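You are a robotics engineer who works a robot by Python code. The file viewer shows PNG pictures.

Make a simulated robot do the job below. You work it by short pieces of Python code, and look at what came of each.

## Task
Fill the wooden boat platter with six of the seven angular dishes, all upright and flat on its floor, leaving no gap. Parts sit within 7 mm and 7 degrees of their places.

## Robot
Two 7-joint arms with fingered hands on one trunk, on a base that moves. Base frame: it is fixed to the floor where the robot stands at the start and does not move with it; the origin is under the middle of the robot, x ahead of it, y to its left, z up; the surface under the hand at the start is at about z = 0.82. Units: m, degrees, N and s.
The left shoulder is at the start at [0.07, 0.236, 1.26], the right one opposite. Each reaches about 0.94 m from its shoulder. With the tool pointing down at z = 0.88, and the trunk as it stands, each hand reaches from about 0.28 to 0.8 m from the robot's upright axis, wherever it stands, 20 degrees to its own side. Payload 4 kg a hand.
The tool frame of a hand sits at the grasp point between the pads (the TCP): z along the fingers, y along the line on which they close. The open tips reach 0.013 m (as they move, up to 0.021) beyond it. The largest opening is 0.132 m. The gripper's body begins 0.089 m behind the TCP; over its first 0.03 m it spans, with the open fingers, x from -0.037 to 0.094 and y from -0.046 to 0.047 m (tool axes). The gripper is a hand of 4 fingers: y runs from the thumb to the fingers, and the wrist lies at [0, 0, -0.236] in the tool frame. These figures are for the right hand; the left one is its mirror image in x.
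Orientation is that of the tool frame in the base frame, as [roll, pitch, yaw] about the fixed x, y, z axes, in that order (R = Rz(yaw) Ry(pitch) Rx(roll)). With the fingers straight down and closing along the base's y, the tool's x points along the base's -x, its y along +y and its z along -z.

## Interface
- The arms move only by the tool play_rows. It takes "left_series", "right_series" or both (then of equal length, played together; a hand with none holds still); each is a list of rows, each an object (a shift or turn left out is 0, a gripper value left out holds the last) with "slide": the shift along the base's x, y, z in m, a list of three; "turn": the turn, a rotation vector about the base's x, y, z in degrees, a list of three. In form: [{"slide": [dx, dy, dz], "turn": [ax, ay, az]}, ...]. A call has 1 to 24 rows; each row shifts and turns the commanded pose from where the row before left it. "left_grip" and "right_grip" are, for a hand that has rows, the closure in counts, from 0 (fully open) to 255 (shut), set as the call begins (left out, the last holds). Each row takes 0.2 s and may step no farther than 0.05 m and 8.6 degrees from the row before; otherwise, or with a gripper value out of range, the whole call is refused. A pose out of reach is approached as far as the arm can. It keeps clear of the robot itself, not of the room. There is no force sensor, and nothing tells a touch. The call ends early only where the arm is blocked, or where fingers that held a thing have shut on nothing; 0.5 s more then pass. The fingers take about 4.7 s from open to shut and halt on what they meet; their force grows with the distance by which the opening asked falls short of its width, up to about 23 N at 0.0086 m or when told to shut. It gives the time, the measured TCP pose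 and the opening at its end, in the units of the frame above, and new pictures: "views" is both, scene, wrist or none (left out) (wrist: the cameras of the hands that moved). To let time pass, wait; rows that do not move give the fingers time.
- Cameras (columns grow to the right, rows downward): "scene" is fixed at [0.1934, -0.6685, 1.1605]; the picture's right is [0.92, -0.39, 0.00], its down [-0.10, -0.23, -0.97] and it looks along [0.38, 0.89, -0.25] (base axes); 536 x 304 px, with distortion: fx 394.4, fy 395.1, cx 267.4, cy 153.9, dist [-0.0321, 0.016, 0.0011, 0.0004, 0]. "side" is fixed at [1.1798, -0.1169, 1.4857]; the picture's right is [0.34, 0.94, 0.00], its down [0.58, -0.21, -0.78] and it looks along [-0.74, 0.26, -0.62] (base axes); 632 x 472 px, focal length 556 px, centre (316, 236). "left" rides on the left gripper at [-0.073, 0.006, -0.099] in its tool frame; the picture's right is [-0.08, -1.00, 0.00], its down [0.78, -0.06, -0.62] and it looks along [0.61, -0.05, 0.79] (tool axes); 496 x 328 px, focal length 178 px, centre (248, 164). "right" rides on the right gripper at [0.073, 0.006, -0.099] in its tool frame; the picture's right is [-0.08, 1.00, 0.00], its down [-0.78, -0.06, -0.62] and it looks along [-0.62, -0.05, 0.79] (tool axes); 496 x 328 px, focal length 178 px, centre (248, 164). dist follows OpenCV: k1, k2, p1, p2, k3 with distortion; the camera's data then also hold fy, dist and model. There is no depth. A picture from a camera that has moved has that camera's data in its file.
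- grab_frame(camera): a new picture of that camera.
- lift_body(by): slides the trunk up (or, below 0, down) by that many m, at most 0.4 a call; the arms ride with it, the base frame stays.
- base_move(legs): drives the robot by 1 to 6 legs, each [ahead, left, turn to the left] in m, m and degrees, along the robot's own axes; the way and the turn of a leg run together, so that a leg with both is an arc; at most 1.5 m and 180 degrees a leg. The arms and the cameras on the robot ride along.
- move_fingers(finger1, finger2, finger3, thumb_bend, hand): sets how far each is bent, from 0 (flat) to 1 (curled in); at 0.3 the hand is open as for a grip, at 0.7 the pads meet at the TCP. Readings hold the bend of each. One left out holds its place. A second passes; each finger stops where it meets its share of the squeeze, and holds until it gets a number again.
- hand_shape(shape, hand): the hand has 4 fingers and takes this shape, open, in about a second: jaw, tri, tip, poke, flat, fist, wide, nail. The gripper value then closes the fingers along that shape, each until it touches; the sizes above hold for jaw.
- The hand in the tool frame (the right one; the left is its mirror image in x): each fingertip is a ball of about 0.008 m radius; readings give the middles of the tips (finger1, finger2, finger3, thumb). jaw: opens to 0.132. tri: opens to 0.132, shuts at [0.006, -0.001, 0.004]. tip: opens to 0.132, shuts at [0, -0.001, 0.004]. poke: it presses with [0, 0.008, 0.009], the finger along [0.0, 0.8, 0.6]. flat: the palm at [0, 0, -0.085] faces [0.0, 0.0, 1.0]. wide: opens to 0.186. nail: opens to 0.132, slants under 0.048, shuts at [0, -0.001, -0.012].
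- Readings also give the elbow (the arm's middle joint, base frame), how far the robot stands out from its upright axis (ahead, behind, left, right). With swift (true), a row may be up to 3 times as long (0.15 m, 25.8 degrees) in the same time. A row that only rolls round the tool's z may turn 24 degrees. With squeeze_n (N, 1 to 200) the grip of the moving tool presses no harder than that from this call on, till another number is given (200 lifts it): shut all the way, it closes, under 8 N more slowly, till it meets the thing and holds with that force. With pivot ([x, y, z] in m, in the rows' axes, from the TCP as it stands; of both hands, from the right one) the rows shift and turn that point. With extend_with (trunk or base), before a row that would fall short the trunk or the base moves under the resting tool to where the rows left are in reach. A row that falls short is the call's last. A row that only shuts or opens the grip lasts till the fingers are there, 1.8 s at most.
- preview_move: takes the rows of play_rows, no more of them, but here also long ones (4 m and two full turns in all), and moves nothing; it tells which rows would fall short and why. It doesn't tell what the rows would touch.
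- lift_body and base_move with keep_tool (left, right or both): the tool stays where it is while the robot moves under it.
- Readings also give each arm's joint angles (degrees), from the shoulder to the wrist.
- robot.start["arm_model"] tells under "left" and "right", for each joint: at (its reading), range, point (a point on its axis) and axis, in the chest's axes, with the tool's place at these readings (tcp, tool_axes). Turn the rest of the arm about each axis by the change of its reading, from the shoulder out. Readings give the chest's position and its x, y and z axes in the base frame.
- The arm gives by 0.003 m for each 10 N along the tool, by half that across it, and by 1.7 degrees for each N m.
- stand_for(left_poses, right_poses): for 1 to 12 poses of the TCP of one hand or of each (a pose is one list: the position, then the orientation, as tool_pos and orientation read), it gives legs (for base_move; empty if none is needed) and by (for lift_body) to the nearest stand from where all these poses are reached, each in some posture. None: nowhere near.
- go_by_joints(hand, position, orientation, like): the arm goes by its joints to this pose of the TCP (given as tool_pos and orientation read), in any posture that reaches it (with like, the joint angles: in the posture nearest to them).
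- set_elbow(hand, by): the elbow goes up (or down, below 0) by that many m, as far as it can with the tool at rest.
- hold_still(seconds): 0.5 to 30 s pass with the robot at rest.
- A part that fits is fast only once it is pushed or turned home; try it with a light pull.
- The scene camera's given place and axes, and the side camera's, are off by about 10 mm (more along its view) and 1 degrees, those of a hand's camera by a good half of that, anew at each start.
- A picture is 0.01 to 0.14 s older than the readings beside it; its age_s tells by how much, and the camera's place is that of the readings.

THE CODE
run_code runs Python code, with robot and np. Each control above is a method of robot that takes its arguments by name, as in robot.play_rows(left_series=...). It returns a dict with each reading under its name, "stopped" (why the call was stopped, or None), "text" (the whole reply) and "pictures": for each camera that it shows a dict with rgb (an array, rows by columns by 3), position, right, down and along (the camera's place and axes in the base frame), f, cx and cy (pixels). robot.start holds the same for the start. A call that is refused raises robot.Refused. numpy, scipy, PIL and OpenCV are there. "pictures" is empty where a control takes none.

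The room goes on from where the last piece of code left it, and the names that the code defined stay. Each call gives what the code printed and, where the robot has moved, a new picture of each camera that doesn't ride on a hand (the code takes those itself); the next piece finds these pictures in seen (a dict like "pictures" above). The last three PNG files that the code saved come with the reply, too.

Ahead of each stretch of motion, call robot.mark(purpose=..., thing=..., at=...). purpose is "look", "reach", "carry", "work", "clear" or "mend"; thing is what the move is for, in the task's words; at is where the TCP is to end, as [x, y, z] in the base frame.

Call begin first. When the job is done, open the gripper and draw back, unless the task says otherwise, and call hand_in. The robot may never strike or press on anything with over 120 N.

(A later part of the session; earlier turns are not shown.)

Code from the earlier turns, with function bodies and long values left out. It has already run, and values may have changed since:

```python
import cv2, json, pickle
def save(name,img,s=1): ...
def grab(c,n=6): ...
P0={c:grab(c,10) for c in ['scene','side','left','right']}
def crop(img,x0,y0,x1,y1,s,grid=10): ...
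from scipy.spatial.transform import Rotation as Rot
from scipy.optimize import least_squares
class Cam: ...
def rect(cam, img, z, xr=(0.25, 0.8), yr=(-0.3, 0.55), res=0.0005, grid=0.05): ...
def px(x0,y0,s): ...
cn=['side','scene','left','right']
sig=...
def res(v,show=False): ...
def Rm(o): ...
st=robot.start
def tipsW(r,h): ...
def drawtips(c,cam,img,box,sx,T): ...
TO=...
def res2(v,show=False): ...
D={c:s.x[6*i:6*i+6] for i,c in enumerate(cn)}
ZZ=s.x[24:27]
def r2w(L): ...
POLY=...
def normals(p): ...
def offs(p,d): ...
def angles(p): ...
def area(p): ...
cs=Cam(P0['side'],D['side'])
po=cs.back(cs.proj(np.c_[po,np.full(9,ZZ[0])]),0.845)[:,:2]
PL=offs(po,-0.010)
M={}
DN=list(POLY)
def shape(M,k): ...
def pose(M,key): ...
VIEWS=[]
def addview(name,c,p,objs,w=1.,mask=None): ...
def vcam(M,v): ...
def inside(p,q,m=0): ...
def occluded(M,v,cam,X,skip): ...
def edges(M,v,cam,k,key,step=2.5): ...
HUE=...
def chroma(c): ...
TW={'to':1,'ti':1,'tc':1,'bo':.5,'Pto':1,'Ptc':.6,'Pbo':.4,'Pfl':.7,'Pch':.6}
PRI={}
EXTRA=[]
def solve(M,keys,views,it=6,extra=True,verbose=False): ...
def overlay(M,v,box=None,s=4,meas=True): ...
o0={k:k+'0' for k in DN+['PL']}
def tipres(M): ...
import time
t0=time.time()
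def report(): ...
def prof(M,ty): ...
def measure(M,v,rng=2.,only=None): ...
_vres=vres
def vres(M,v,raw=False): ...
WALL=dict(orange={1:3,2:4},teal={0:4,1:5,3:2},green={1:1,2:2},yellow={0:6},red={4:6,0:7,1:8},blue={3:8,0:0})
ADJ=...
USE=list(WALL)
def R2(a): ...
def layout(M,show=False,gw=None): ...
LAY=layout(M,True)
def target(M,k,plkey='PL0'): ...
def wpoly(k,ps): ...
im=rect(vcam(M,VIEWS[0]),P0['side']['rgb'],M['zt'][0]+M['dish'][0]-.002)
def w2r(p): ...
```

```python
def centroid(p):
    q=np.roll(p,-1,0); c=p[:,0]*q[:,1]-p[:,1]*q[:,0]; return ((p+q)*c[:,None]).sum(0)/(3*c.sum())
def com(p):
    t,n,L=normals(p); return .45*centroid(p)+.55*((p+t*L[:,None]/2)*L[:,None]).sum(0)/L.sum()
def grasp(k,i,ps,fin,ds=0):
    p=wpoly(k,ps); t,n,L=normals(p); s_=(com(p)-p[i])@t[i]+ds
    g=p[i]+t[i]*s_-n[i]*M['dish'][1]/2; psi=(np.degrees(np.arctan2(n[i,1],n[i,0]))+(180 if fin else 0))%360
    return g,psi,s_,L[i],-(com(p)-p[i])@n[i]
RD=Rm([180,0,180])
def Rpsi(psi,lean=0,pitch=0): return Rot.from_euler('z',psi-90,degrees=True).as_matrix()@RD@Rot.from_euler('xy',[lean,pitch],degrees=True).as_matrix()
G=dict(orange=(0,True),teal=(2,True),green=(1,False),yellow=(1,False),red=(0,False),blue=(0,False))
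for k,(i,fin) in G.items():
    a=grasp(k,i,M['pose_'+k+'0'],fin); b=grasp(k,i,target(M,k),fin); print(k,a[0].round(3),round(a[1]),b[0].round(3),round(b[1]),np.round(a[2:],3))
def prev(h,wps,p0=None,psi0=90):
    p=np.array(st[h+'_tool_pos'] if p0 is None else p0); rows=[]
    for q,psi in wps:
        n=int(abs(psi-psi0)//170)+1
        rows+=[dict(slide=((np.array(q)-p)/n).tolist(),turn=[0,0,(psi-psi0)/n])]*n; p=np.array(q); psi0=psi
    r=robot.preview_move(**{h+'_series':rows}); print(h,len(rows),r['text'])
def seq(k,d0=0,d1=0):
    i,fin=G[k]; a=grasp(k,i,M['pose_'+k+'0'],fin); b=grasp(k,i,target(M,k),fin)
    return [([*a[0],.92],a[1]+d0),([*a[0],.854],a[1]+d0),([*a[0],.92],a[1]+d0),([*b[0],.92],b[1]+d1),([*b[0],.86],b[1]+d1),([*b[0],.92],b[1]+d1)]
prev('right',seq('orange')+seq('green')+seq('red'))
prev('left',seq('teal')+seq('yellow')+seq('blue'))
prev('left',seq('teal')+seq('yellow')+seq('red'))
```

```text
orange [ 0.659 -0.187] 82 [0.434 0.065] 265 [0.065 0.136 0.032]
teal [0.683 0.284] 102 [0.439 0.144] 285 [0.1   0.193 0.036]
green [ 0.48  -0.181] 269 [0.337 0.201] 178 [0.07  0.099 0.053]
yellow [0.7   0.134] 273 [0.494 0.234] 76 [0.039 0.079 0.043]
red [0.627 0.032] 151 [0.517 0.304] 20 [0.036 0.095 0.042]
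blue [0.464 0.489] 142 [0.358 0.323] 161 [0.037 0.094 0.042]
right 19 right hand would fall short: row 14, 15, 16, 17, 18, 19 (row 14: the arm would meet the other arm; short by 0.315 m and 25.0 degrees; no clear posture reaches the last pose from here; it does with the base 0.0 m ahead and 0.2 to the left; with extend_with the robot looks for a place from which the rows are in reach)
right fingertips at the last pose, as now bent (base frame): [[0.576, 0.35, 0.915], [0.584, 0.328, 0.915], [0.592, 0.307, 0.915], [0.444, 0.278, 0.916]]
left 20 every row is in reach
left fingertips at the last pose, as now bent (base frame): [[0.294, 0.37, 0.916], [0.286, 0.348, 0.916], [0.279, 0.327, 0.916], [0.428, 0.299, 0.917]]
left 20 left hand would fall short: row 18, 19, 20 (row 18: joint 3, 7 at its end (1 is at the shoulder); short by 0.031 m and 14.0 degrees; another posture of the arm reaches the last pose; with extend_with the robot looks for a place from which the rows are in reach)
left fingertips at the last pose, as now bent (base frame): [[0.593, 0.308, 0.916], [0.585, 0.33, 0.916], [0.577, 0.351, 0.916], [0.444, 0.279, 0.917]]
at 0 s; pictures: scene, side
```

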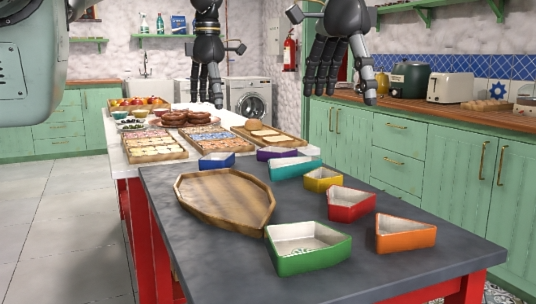

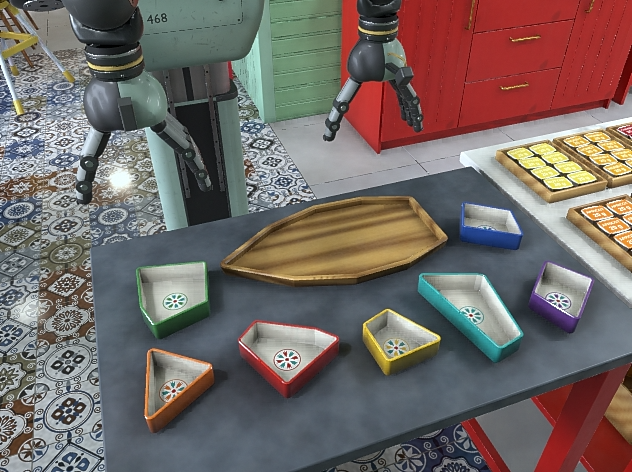

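```python
CMD={h:np.r_[st[h+'_tool_pos'],90.,0,0] for h in('left','right')}  # x y z psi lean pitch
LAST=[st]; LOG=[]
def mkpath(a,wps,vs=.04,vr=8.3,smooth=.02):
    W=np.array([a]+[np.r_[w,np.zeros(6-len(w))] for w in wps],float); d=np.diff(W,axis=0)
    c=np.maximum(np.linalg.norm(d[:,:3],axis=1)/vs,np.linalg.norm(d[:,3:],axis=1)/vr)+1e-9
    return W,np.r_[0,np.cumsum(c)]
def sample(W,c,n):
    w=np.ones(n)
    if n>=3:
        e=np.clip((c[-1]-(n-2))/2,.5,1); w[0]=w[-1]=e
    s=np.r_[0,np.cumsum(w)]/w.sum()*c[-1]
    return np.stack([np.interp(s,c,W[:,j]) for j in range(6)],1)
def torows(Q): return [dict(slide=(b[:3]-a[:3]).tolist(),turn=Rot.from_matrix(Rpsi(*b[3:])@Rpsi(*a[3:]).T).as_rotvec(degrees=True).tolist()) for a,b in zip(Q[:-1],Q[1:])]
def status(r,hs):
    for h in hs:
        er=Rot.from_matrix(Rm(r[h+'_orientation'])@Rpsi(*CMD[h][3:]).T).as_rotvec(degrees=True)
        print(h,'t',r['time_s'],'pos',r[h+'_tool_pos'],'err mm',((np.array(r[h+'_tool_pos'])-CMD[h][:3])*1000).round(1),'deg',er.round(2),'gap',r[h+'_finger_gap'],'q',r[h+'_joint angles'],'stopped',r['stopped'])
def go(left=None,right=None,n=None,vs=.04,vr=8.3,preview=False,**kw):
    ps={h:mkpath(CMD[h],w,vs,vr) for h,w in(('left',left),('right',right)) if w is not None}
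    need=max(c[-1] for W,c in ps.values()); N=max(n or 1,int(np.ceil(need+(1 if need>1.5 else 0))))
    if N>24 and need<=24: N=24
    Q={h:sample(W,c,N) for h,(W,c) in ps.items()}
    if preview:
        idx=np.unique(np.linspace(0,N,min(N,24)+1).round().astype(int))
        r=robot.preview_move(**{h+'_series':torows(q[idx]) for h,q in Q.items()}); print(r['text']); return r
    nch=int(np.ceil(N/24)); b=np.linspace(0,N,nch+1).round().astype(int)
    for a0,a1 in zip(b[:-1],b[1:]):
        r=robot.play_rows(**{h+'_series':torows(q[a0:a1+1]) for h,q in Q.items()},**kw)
        for h in Q: CMD[h]=Q[h][a1].copy()
        LAST[0]=r; LOG.append((r,{h:CMD[h].copy() for h in CMD}))
        if r['stopped']: print(r['text']); break
    status(r,Q); return r
go_=grasp('orange',0,M['pose_orange0'],True); gt=grasp('teal',2,M['pose_teal0'],True)
robot.mark(purpose='reach',thing='orange dish (right hand) and teal dish (left hand)',at=[*go_[0],.854])
r=go(right=[[*go_[0],.915,go_[1]]],left=[[*gt[0],.93,gt[1]]],n=14,left_grip=180,right_grip=180)
print(r['text'])
P1={c:grab(c,8) for c in cn}
save('a.png',P1['right']['rgb'],3); save('b.png',P1['left']['rgb'],3); save('c.png',crop(P1['scene']['rgb'],250,90,480,270,6))
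```

```text
left t 4.0 pos [0.6797, 0.2848, 0.9312] err mm [-2.9  0.9  1.2] deg [-0.04  0.2  -0.31] gap 0.0394 q [103.3, 21.8, -128.7, 56.0, -67.8, 28.7, -132.6] stopped None
right t 4.0 pos [0.6577, -0.1881, 0.915] err mm [-1.1 -0.9  0. ] deg [-0.14 -0.28  0.33] gap 0.0386 q [103.6, 17.2, -126.2, 66.4, -64.8, 24.0, 58.1] stopped None
time_s: 4.0
left_tool_pos: [0.6797, 0.2848, 0.9312]
left_orientation: [-180.0, -0.2, -168.4]
left_finger_gap: 0.0394
left_shape: jaw
left_bend: [0.58, 0.58, 0.58, 0.58]
left_fingertips: [[-0.0225, 0.0274, 0.0054], [-0.0001, 0.0288, 0.0046], [0.0234, 0.0282, 0.005], [0.0002, -0.029, 0.0031]]
left_joint angles: [103.3, 21.8, -128.7, 56.0, -67.8, 28.7, -132.6]
left_elbow: [0.3955, 0.3422, 1.3194]
right_tool_pos: [0.6577, -0.1881, 0.915]
right_orientation: [-179.9, 0.3, 172.6]
right_finger_gap: 0.0386
right_shape: jaw
right_bend: [0.58, 0.58, 0.58, 0.58]
right_fingertips: [[0.023, 0.0268, 0.0051], [-0.0002, 0.0273, 0.0053], [-0.0232, 0.0268, 0.0049], [-0.0004, -0.0291, 0.0028]]
right_joint angles: [103.6, 17.2, -126.2, 66.4, -64.8, 24.0, 58.1]
right_elbow: [0.4051, -0.3142, 1.3221]
left joints allow a turn about the tool's z of: [50.0, -310.0]
right joints allow a turn about the tool's z of: [120.0, -240.0]
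trunk travel left (down, up): [-0.739, 0.201]
robot x, y, heading: [-0.0004, -0.0033, -0.1]
stands out: [0.78, 0.288, 0.425, 0.399]
chest position: [0.0067, 0.0011, 1.2598]
chest axes: [[1.0, 0.0, -0.0045], [0.0, 1.0, -0.0003], [0.0045, 0.0003, 1.0]]
at 4 s; pictures: scene, side, a.png, b.png, c.png
```

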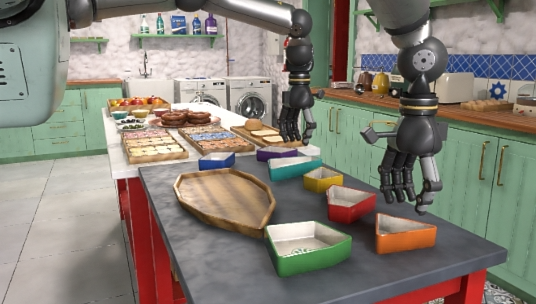

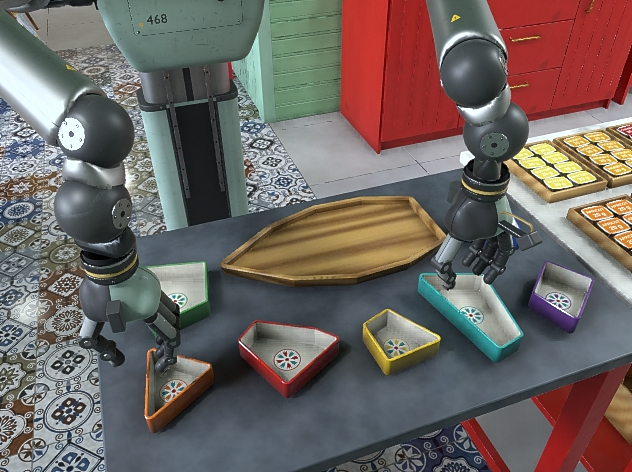

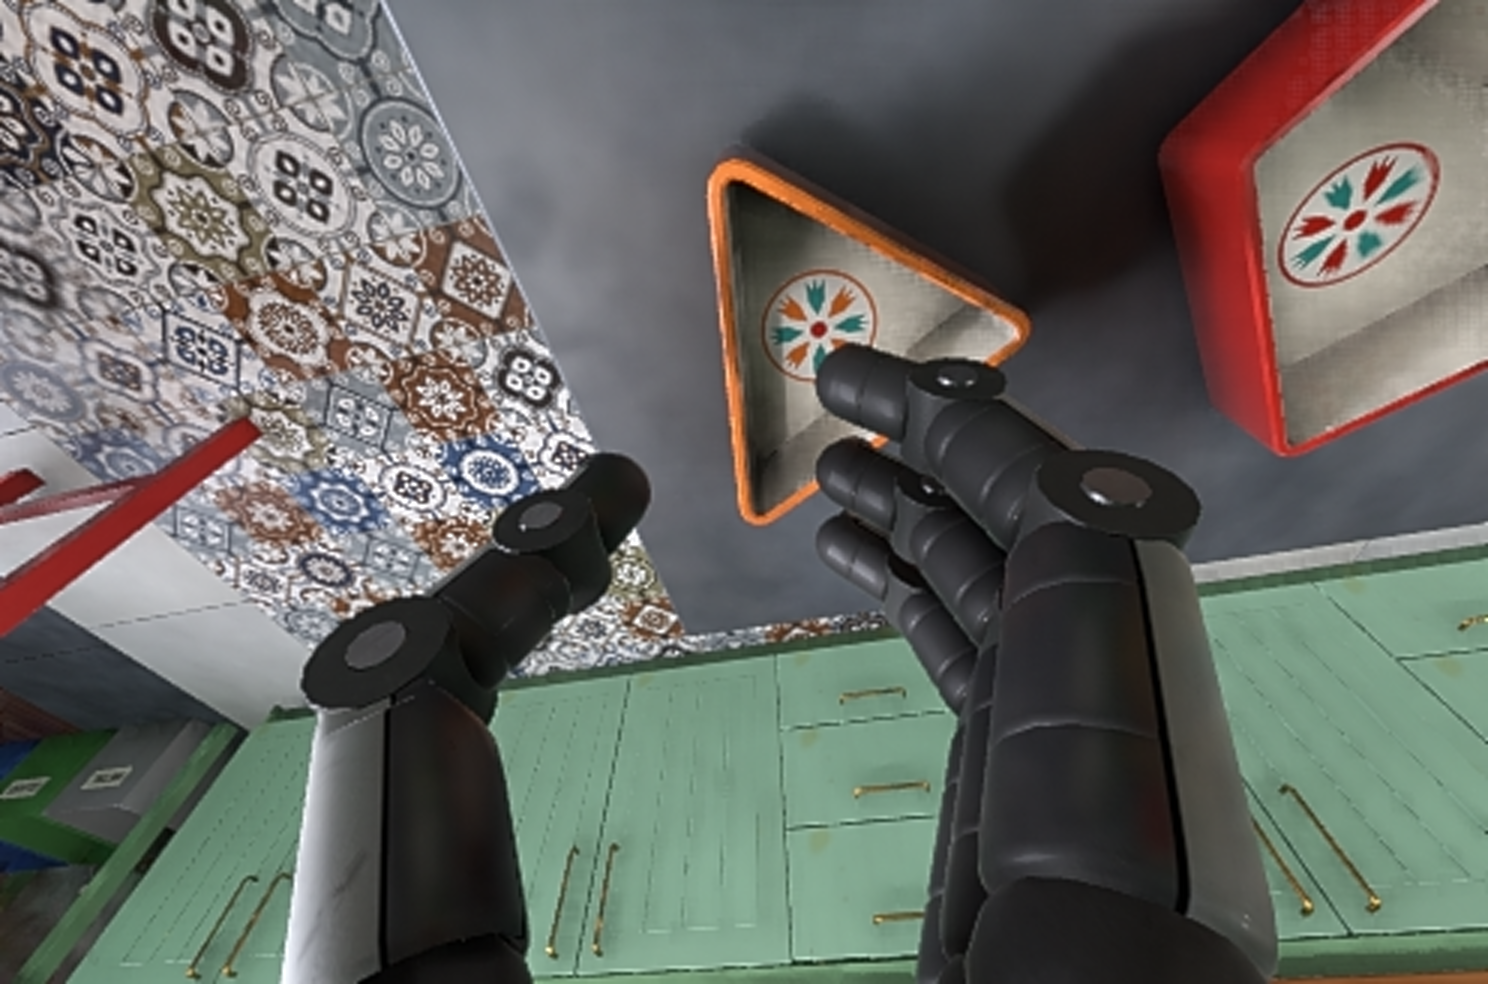

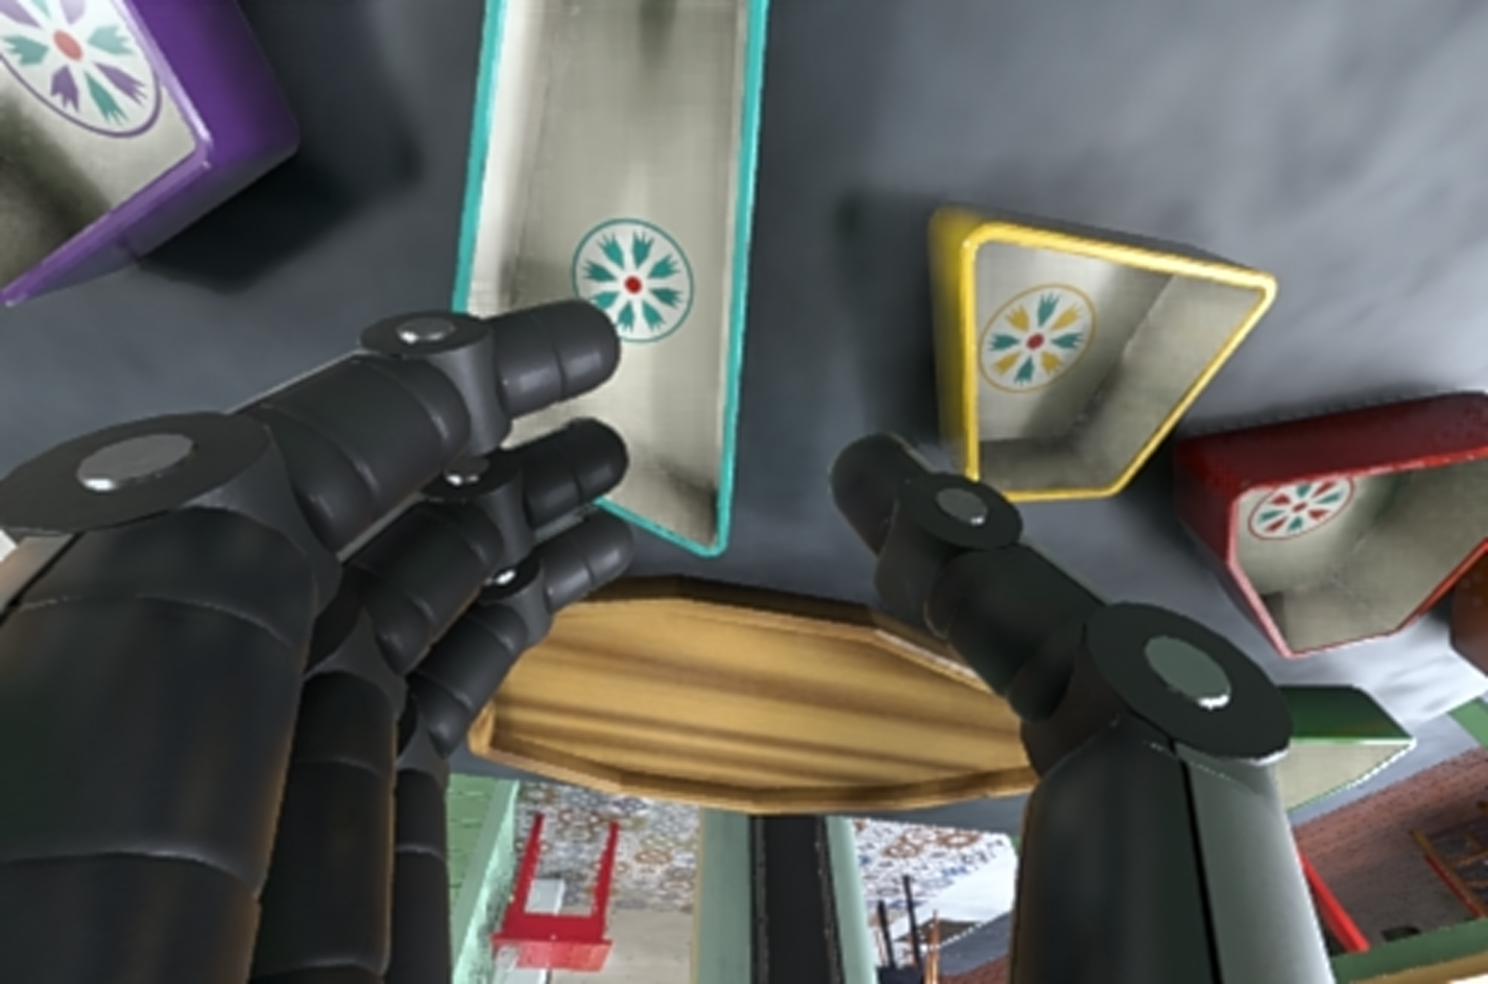

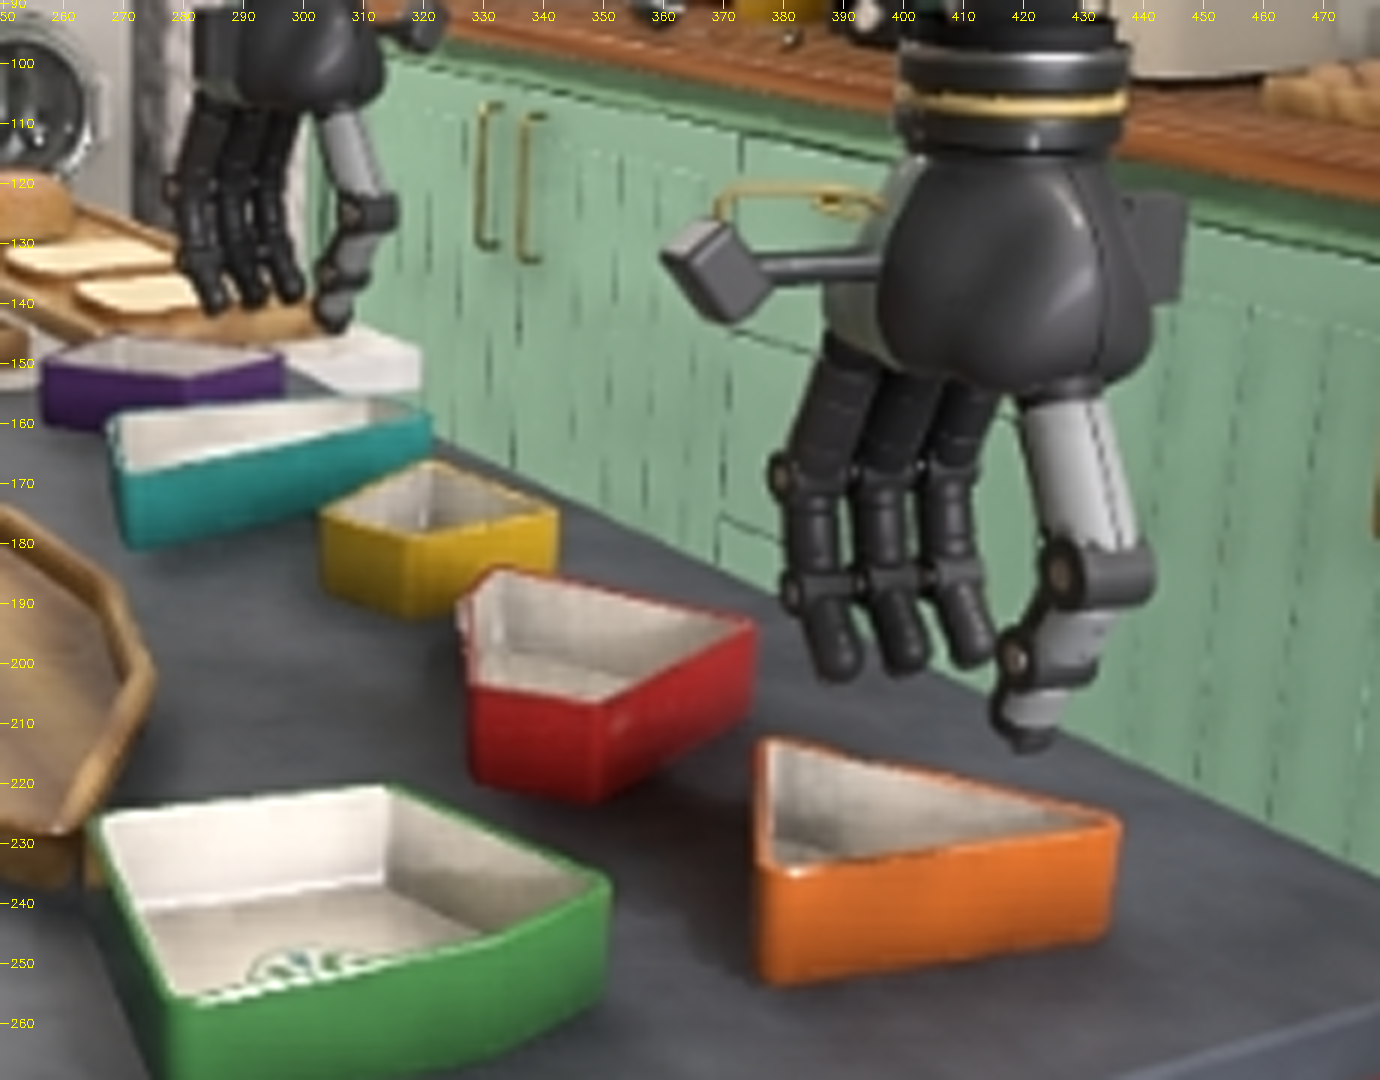

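```python
def pmask(polys,s=3,shape_=(328,496),dil=3):
    mk=np.zeros(shape_,np.uint8)
    for p in polys: cv2.fillPoly(mk,[(np.array(p)/s).round().astype(np.int32)],1)
    return cv2.dilate(mk,np.ones((2*dil+1,2*dil+1),np.uint8))
MK={('right','open'):pmask([[(280,984),(300,660),(430,590),(500,500),(590,450),(650,465),(650,520),(600,600),(500,700),(540,984)],[(815,345),(1000,355),(1090,450),(1200,470),(1280,984),(915,984),(940,700),(815,560)]]),
('left','open'):pmask([[(0,984),(0,470),(230,405),(370,315),(600,295),(635,560),(540,650),(450,750),(450,984)],[(825,470),(880,430),(1020,500),(1110,600),(1200,610),(1295,720),(1335,984),(1010,984),(1020,730),(880,600)]])}
def armmask(c,r):
    cam=Cam(P0[c],M['cam_'+c]); mk=np.zeros(P0[c]['rgb'].shape[:2],np.uint8)
    def cap(a,b,rad):
        for s_ in np.linspace(0,1,25):
            X=a+(b-a)*s_; d=(X-cam.C)@cam.R[2]
            if d<.1: continue
            u=cam.proj(X)
            if abs(u).max()<2000: cv2.circle(mk,(int(round(u[0])),int(round(u[1]))),int(rad/d*cam.f*1.1+2),1,-1)
    for h in('left','right'):
        R=Rm(r[h+'_orientation']); p=np.array(r[h+'_tool_pos']); W=lambda *q:p+R@np.array(q); sx=1 if h=='right' else -1
        for t in r[h+'_fingertips']:
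            kn=W(t[0],np.sign(t[1])*(.037+abs(t[1])*.25),-.043); cap(W(*t),kn,.011); cap(kn,W(t[0],np.sign(t[1])*.025,-.09),.011)
        cap(W(0,0,-.12),W(0,0,-.31),.047); cap(W(0,0,-.11),W(sx*.08,.006,-.11),.017); e=np.array(r[h+'_elbow']); cap(W(0,0,-.3),e,.055)
    return mk
def addhand(name,h,p,objs,state,w=1.):
    v=addview(name,h,p,dict(objs),w,MK[h,state]); M['dv_'+name]=np.zeros(6); PRI['dv_'+name]=(np.zeros(6),np.r_[[.0007]*3,[np.radians(.2)]*3]); v['r']=LAST[0]; v['cmd']=CMD[h].copy(); return v
for h in('left','right'):
    M['dv_'+h+'0']=np.zeros(6); PRI['dv_'+h+'0']=(np.zeros(6),np.r_[[.0007]*3,[np.radians(.2)]*3]); addhand(h+'1',h,P1[h],o0,'open')
R1=r
T1=np.r_[tipsW(R1,'left'),tipsW(R1,'right')]
for rng in (5,3,2):
    for v in VIEWS[-2:]: measure(M,v,rng)
    cost,sd=solve(M,[k for k in M if not k.startswith('shape')],VIEWS,3); print(cost)
for v in VIEWS: measure(M,v,1.5)
cost,sd=solve(M,list(M),VIEWS,4); report()
def dvs():
    for k in M:
        if k.startswith('dv_'): print(k,(M[k][:3]*1000).round(1),np.degrees(M[k][3:]).round(2))
dvs()
def ovt(v,T,box,s,meas=True):
    im=overlay(M,v,box,s,meas); cam=vcam(M,v)
    for t in T:
        n=(t-cam.C)/np.linalg.norm(t-cam.C); a=np.cross(n,[0,0,1]);a/=np.linalg.norm(a); b=np.cross(n,a); th=np.linspace(0,6.28,24)
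        for q in cam.proj(t+0.008*(np.outer(np.cos(th),a)+np.outer(np.sin(th),b))): cv2.circle(im,(int((q[0]-box[0]+.5)*s),int((q[1]-box[1]+.5)*s)),1,(0,255,255),-1)
    return im
save('a.png',ovt(VIEWS[-1],T1[4:],(160,0,496,200),5)); save('b.png',ovt(VIEWS[-2],T1[:4],(0,0,496,280),4))
save('c.png',drawtips('scene',Cam(P0['scene'],M['cam_scene']),P1['scene']['rgb'],(260,110,450,230),9,T1))
```

```text
1146.3384271455582
964.6694469057602
843.962631471121
side [-4.1 -1.4 -7.9] [ 0.23  0.44 -0.23] [ 0.09 -0.04]
scene [ -5.2  -2.5 -13.9] [ 0.19  0.22 -0.22] [0.06 0.44]
left [ 4.7 -0.5 19.1] [-0.46 -0.09 -0.3 ] [ 0.21 -0.02]
right [ 5.4 -0.2  0.5] [-0.18  0.39 -0.26] [0.1  0.19]
zt [822.1]
dish [37.2  4.2  0.8 -0.4  3.9]
plat [21.2  7.8 10.4  4.   2.3  5.5 -0.1]
purple [ 98.2  82.7 119.   84.8] [ 82.7 112.3  71.4  93.6] [ 0.6982  0.469  -0.0064]
teal [ 11.2 106.4 193.3  52.1 136. ] [119.9 162.1  58.3  89.1 110.6] [ 0.6745  0.3275 -0.0042]
yellow [ 56.7  79.  103.3 101.8] [103.9 104.5  87.9  63.7] [ 0.6927  0.1715 -0.0037]
red [ 98.5  46.4 114.  118.4  41.8] [161.6 110.4 107.1  85.1  75.7] [ 0.6546  0.0147 -0.0065]
orange [134.9 126.3 112. ] [60.7 50.6 68.7] [ 0.6607 -0.158  -0.0074]
blue [ 93.5  84.4 113.1  84.8] [110.   83.5  94.3  72.1] [ 0.4958  0.4653 -0.0022]
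green [121.5  98.9  52.7  92.4 100. ] [ 92.8  79.3 160.7  92.2 114.9] [ 0.4881 -0.1353 -0.0057]
PL [ 97.   99.1 105.2 126.9 126.9 105.2  99.1  97.  134.7] [108.7 163.5 161.  162.2  69.1 162.2 161.  163.5 108.7] [0.4346 0.3624 0.0024]
dv_left0 [ 0.4 -1.1  0.5] [-0.02 -0.02  0.  ]
dv_left1 [-0.6  1.  -0.6] [-0.12  0.09 -0.06]
dv_right0 [ 0.3 -0.  -0.2] [0.17 0.03 0.05]
dv_right1 [ 0.5  0.5 -0.1] [-0.15 -0.07 -0.16]
at 4 s; pictures: a.png, b.png, c.png
```

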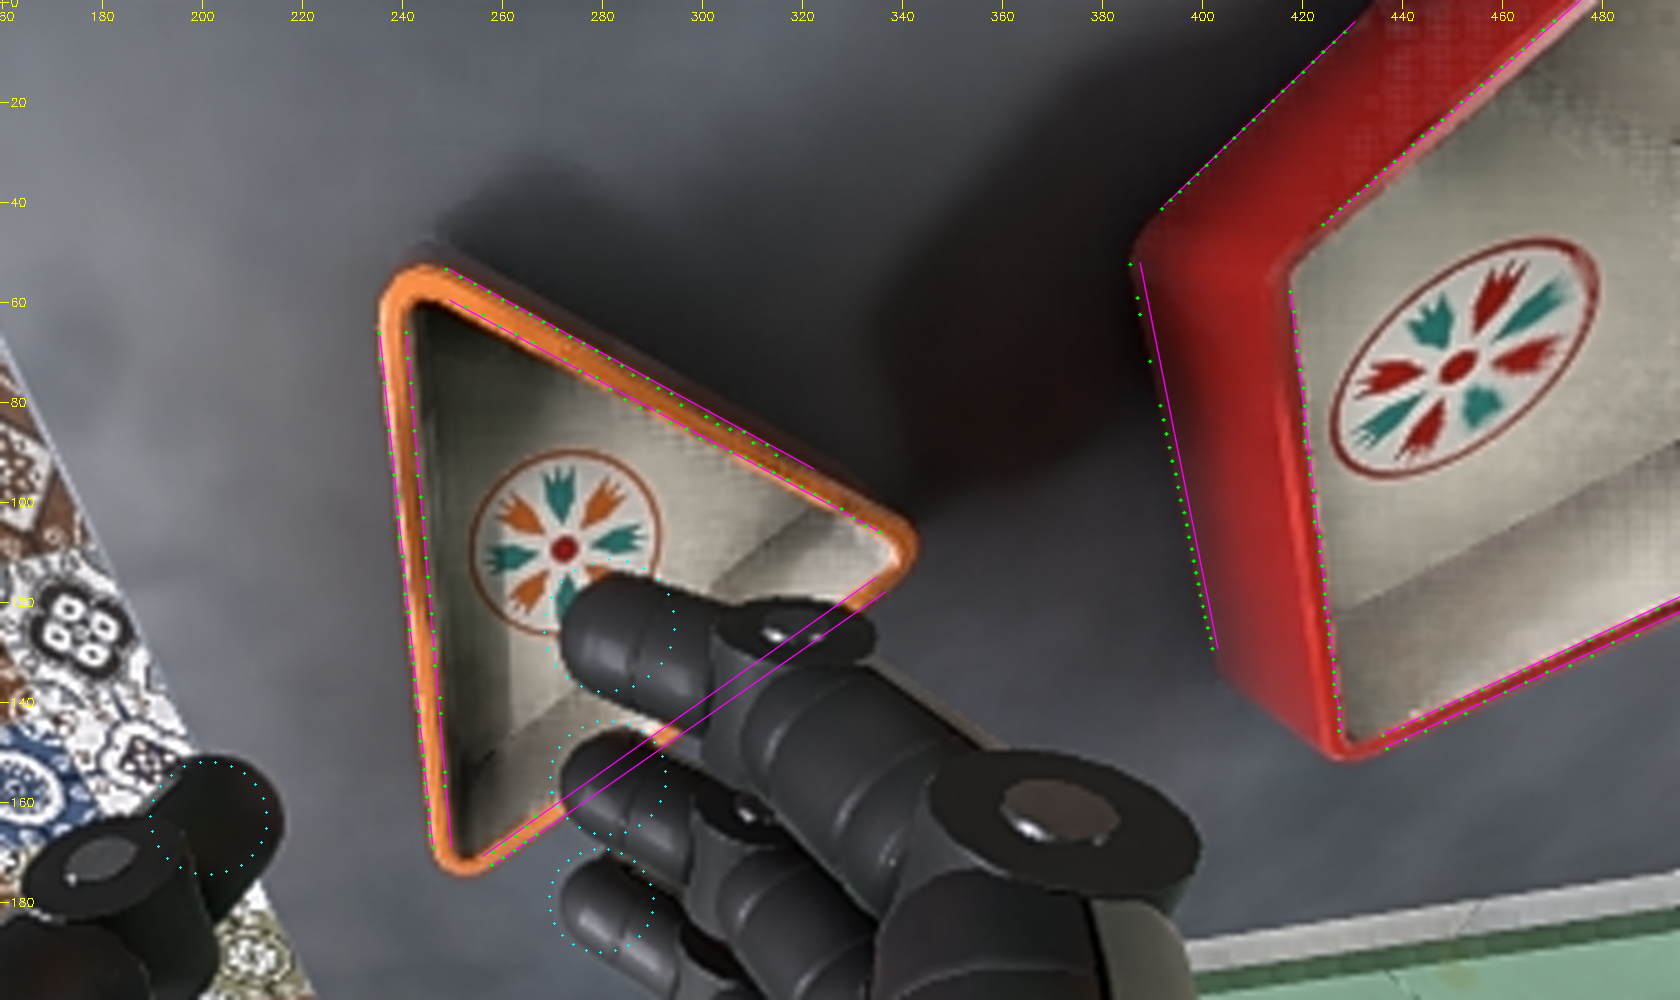

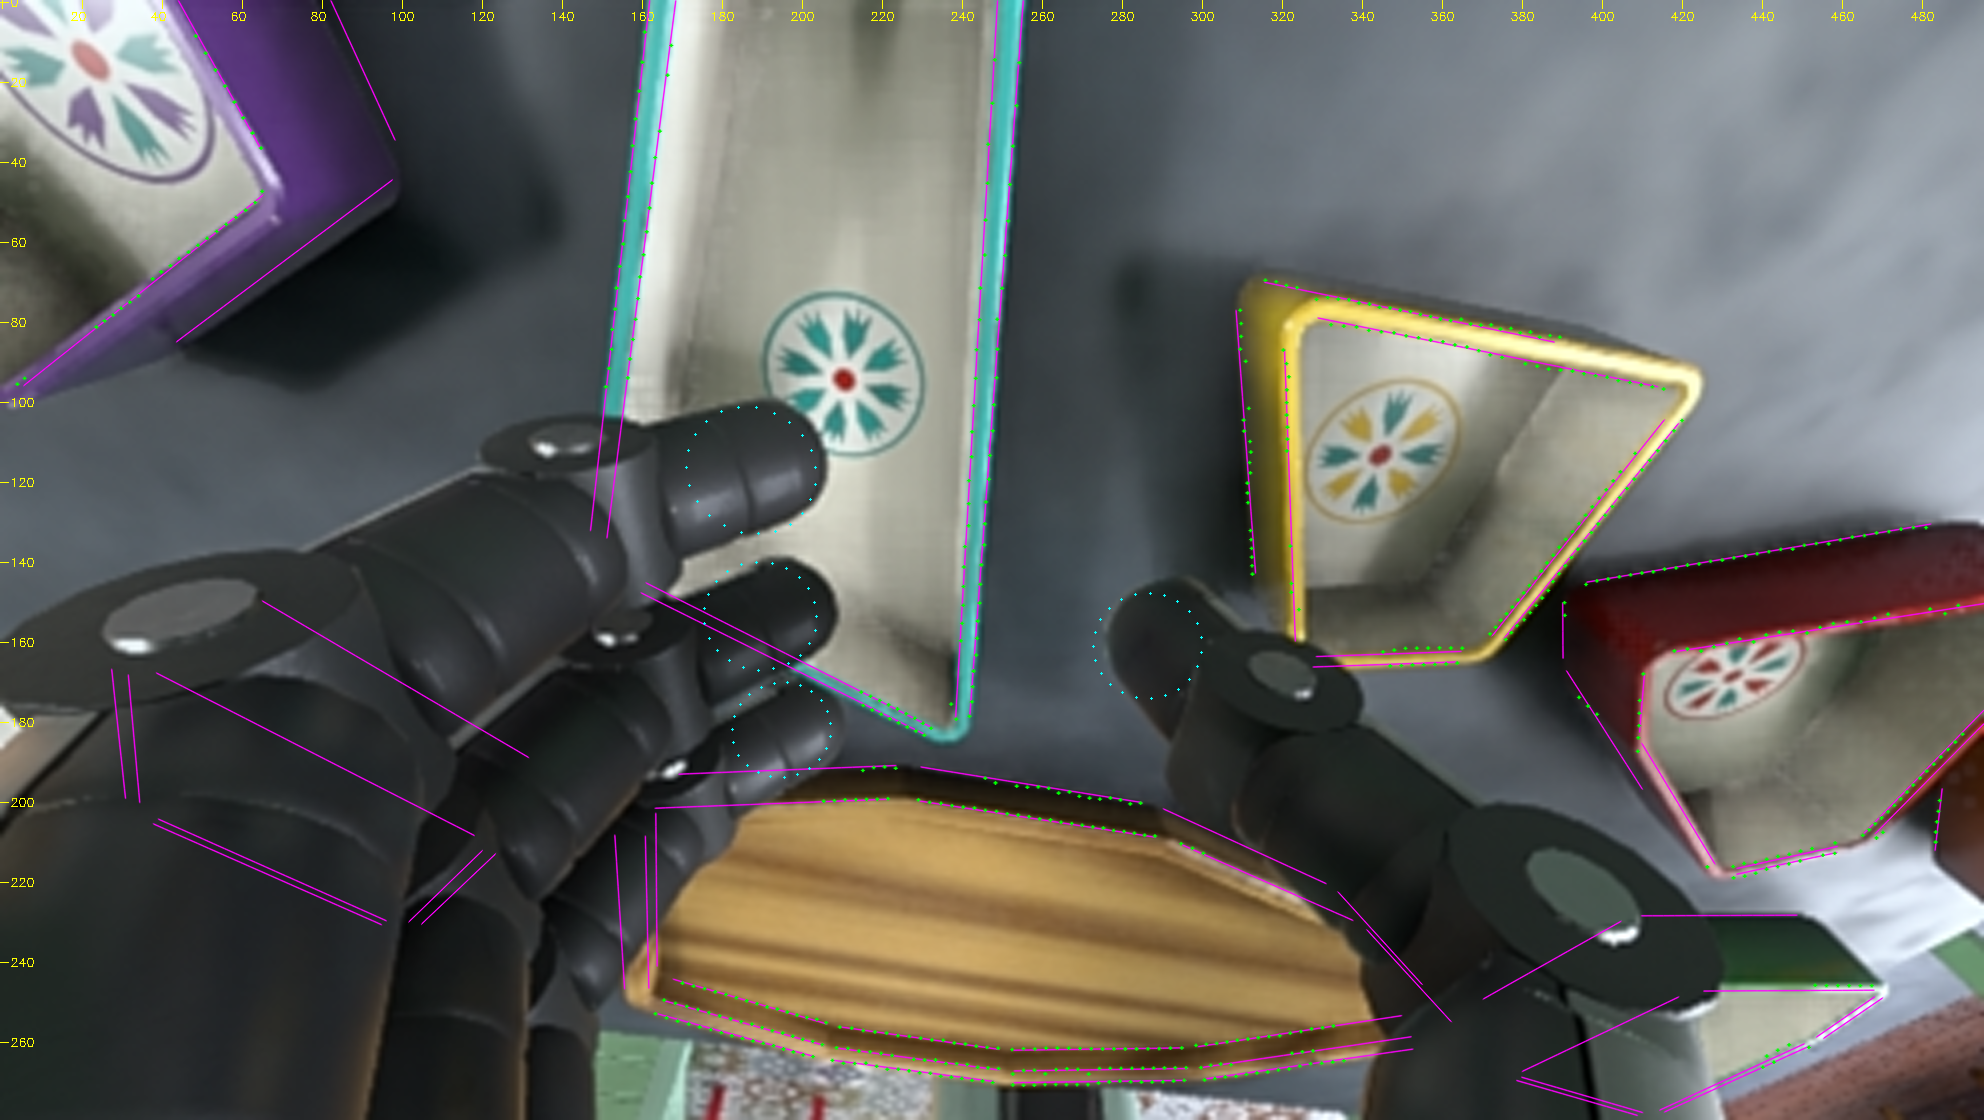

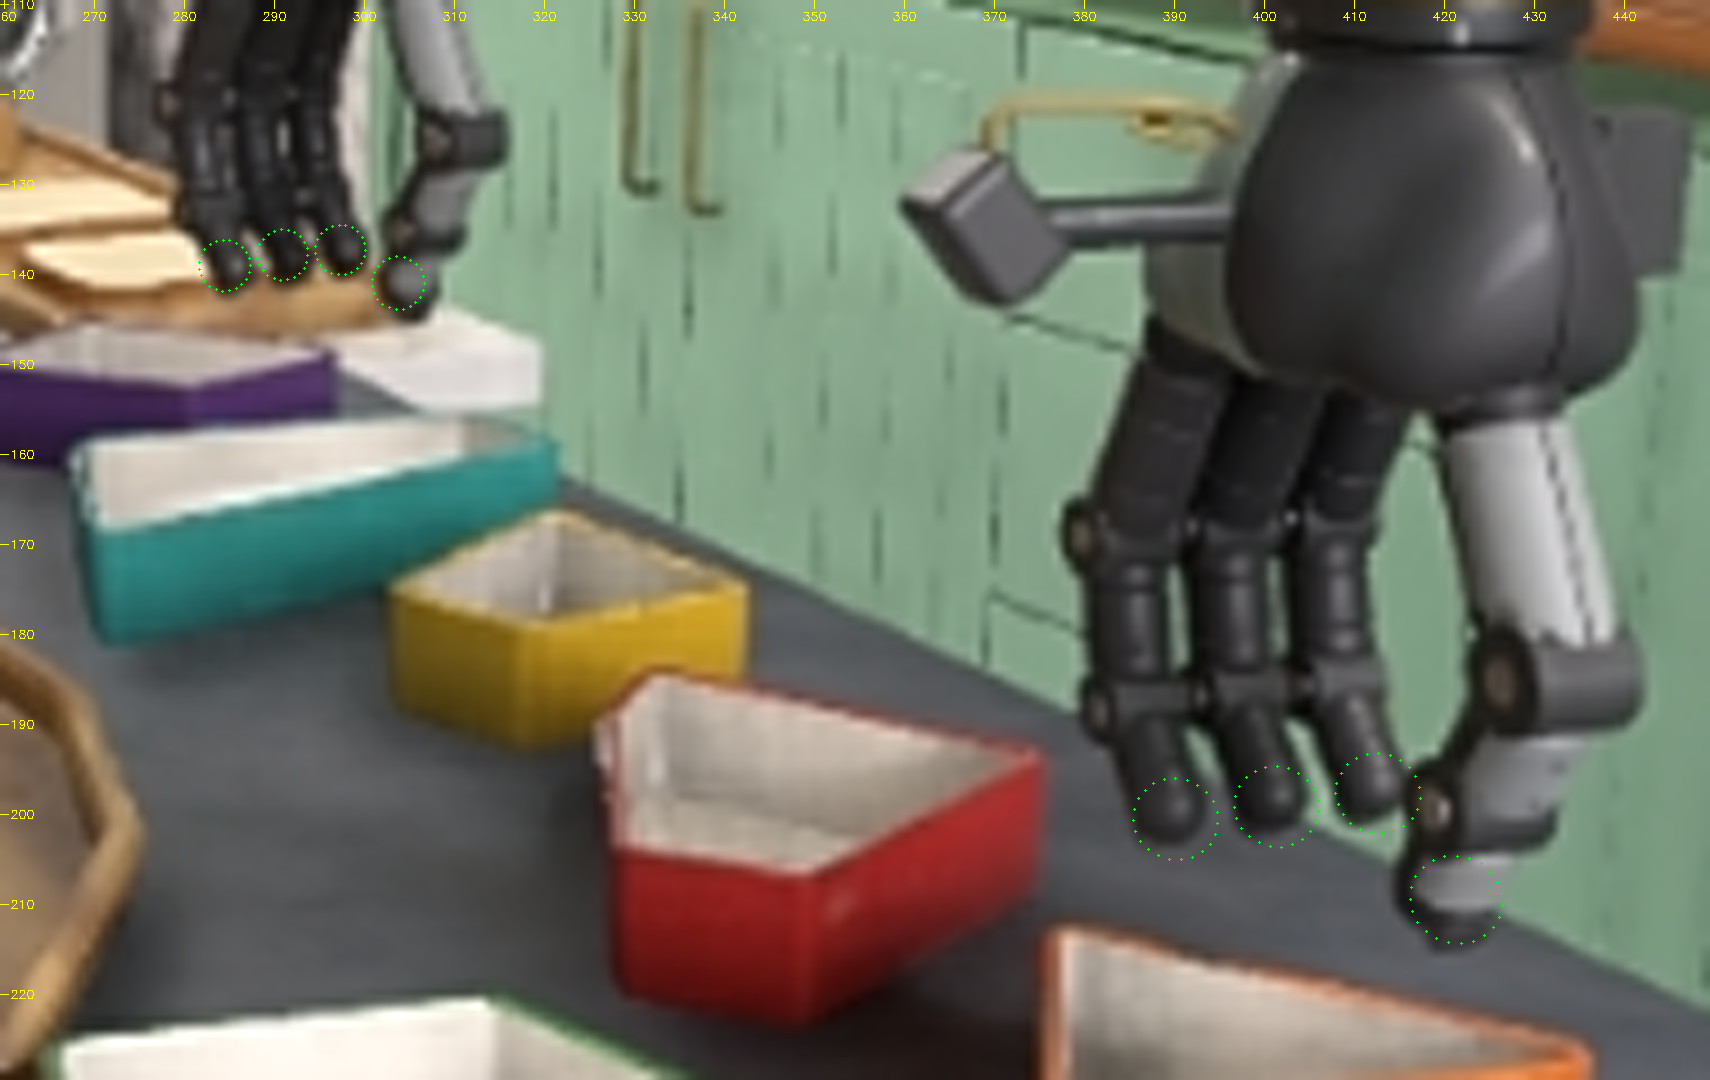

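```python
_edges=edges
def edges(M,v,cam,k,key,step=2.5):
    R,t=pose(M,key); n=normals(shape(M,k))[1]
    for i,ty,X,m,sg in _edges(M,v,cam,k,key,step):
        if ty in('bo','Pbo'):
            d=cam.C-X.mean(0)
            if (R@np.r_[n[i],0])@d/np.linalg.norm(d)<.4: continue
        yield i,ty,X,m,sg
PRI['dish']=(np.array([.036,.004,.001,.0015,.0]),np.array([.005,.001,.001,.0005,.0003]))
def full(rng=1.5,it=4,rem=True):
    if rem:
        for v in VIEWS: measure(M,v,rng)
    cost,sd=solve(M,list(M),VIEWS,it); print('cost',cost); return sd
full(); report(); dvs(); LAY=layout(M,True)
g=grasp('orange',0,M['pose_orange0'],True); print(g)
def err(h): return np.array(LAST[0][h+'_tool_pos'])-CMD[h][:3]
e=err('right')*.7
robot.mark(purpose='reach',thing='orange dish',at=[*g[0],.851])
r=go(right=[[*(np.r_[g[0],.851]-e),g[1]]],vs=.02)
r=go(right=[CMD['right']],n=1,right_grip=255)
print(r['right_fingertips'],r['right_bend'])
P2={c:grab(c,6) for c in ['right','scene']}
save('a.png',P2['right']['rgb'],3); save('b.png',crop(P2['scene']['rgb'],330,150,480,280,7))
```

```text
cost 685.1516084366725
side [-4.1 -1.  -8.4] [ 0.2   0.45 -0.24] [ 0.13 -0.04]
scene [ -5.   -1.9 -13. ] [ 0.15  0.23 -0.22] [0.15 0.41]
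left [ 4.5 -0.7 19.2] [-0.4  -0.09 -0.36] [ 0.23 -0.08]
right [ 5.5 -0.4  0. ] [-0.1   0.46 -0.22] [0.11 0.22]
zt [824.9]
dish [34.3  4.1  0.7  1.9  0.6]
plat [18.4  5.2 10.4  4.   2.2  7.4 -0.1]
purple [ 98.6  82.4 118.6  84.8] [ 82.7 111.8  71.9  93.7] [ 0.6982  0.469  -0.0064]
teal [ 11.1 106.  193.1  51.9 135.8] [119.8 162.1  58.4  88.7 111. ] [ 0.6745  0.3276 -0.0042]
yellow [ 55.6  78.4 103.9 102.6] [105.2 103.9  88.8  62.1] [ 0.6925  0.1718 -0.0037]
red [100.8  46.2 113.8 119.   39.6] [162.  110.1 107.3  85.1  75.5] [ 0.6547  0.0151 -0.0065]
orange [135.6 126.3 111.4] [60.6 50.2 69.2] [ 0.6607 -0.1584 -0.0074]
blue [ 93.4  84.1 113.2  84.7] [110.   83.7  94.3  72. ] [ 0.4958  0.4654 -0.0022]
green [121.5  98.3  52.9  92.2 100.2] [ 92.5  79.6 160.8  92.2 115.1] [ 0.488  -0.1355 -0.0057]
PL [ 97.   99.2 105.1 127.  127.  105.1  99.2  97.  134.6] [108.8 163.5 161.  162.2  69.1 162.2 161.  163.5 108.8] [0.4347 0.3624 0.0017]
dv_left0 [ 0.4 -1.   0.2] [-0.03 -0.03  0.03]
dv_left1 [-0.8  0.8 -0.3] [-0.1   0.11 -0.11]
dv_right0 [ 0.1 -0.1 -0.1] [ 0.13 -0.02  0.  ]
dv_right1 [ 0.7  0.6 -0.3] [-0.09 -0.   -0.09]
orange 1 wall 3 [1.6 1.9]
orange 2 wall 4 [1.7 1.7]
teal 0 wall 4 [1.3 1.2]
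teal 1 wall 5 [1.7 1.4]
teal 3 wall 2 [1.7 1. ]
green 1 wall 1 [2.1 1.2]
green 2 wall 2 [1.9 1.7]
yellow 0 wall 6 [2.5 1.1]
red 4 wall 6 [ 0.4 -0.1]
red 0 wall 7 [1.2 2.4]
red 1 wall 8 [1.5 0.9]
blue 3 wall 8 [1.5 2.2]
blue 0 wall 0 [2.1 0.8]
orange 0 teal 4 [-0.1 -0.4]
green 3 teal 2 [ 0.5 -0.1]
yellow 3 teal 2 [-2.   0.3]
green 4 yellow 2 [-1.5  0.5]
yellow 1 red 3 [-0.8 -0.9]
blue 1 green 0 [-0.1 -0.2]
blue 2 red 2 [-0.9 -0. ]
red 3 green 0 [-0.1  0. ]
gaps [ 1.60418948 -0.35021745]
(array([ 0.65770994, -0.18828722]), np.float64(81.78078165724104), np.float64(0.06429911921305273), np.float64(0.13559773451830462), np.float64(0.0315617642984314))
right t 5.4 pos [0.6557, -0.1885, 0.8515] err mm [-2.8 -0.8  0.5] deg [-0.11 -0.08  0.22] gap 0.0383 q [96.5, 16.0, -126.6, 62.3, -60.8, 20.8, 57.8] stopped None
right t 7.5 pos [0.6562, -0.188, 0.8501] err mm [-2.3 -0.3 -0.9] deg [-0.11 -0.08  0.22] gap 0.0005 q [96.4, 15.8, -126.7, 62.0, -60.8, 20.9, 57.7] stopped None
[[0.023, 0.0051, 0.0051], [-0.0004, 0.0055, 0.0048], [-0.0236, 0.0046, 0.0054], [-0.0003, -0.0112, 0.0029]] [0.71, 0.71, 0.71, 0.68]
at 8 s; pictures: scene, side, a.png, b.png
```

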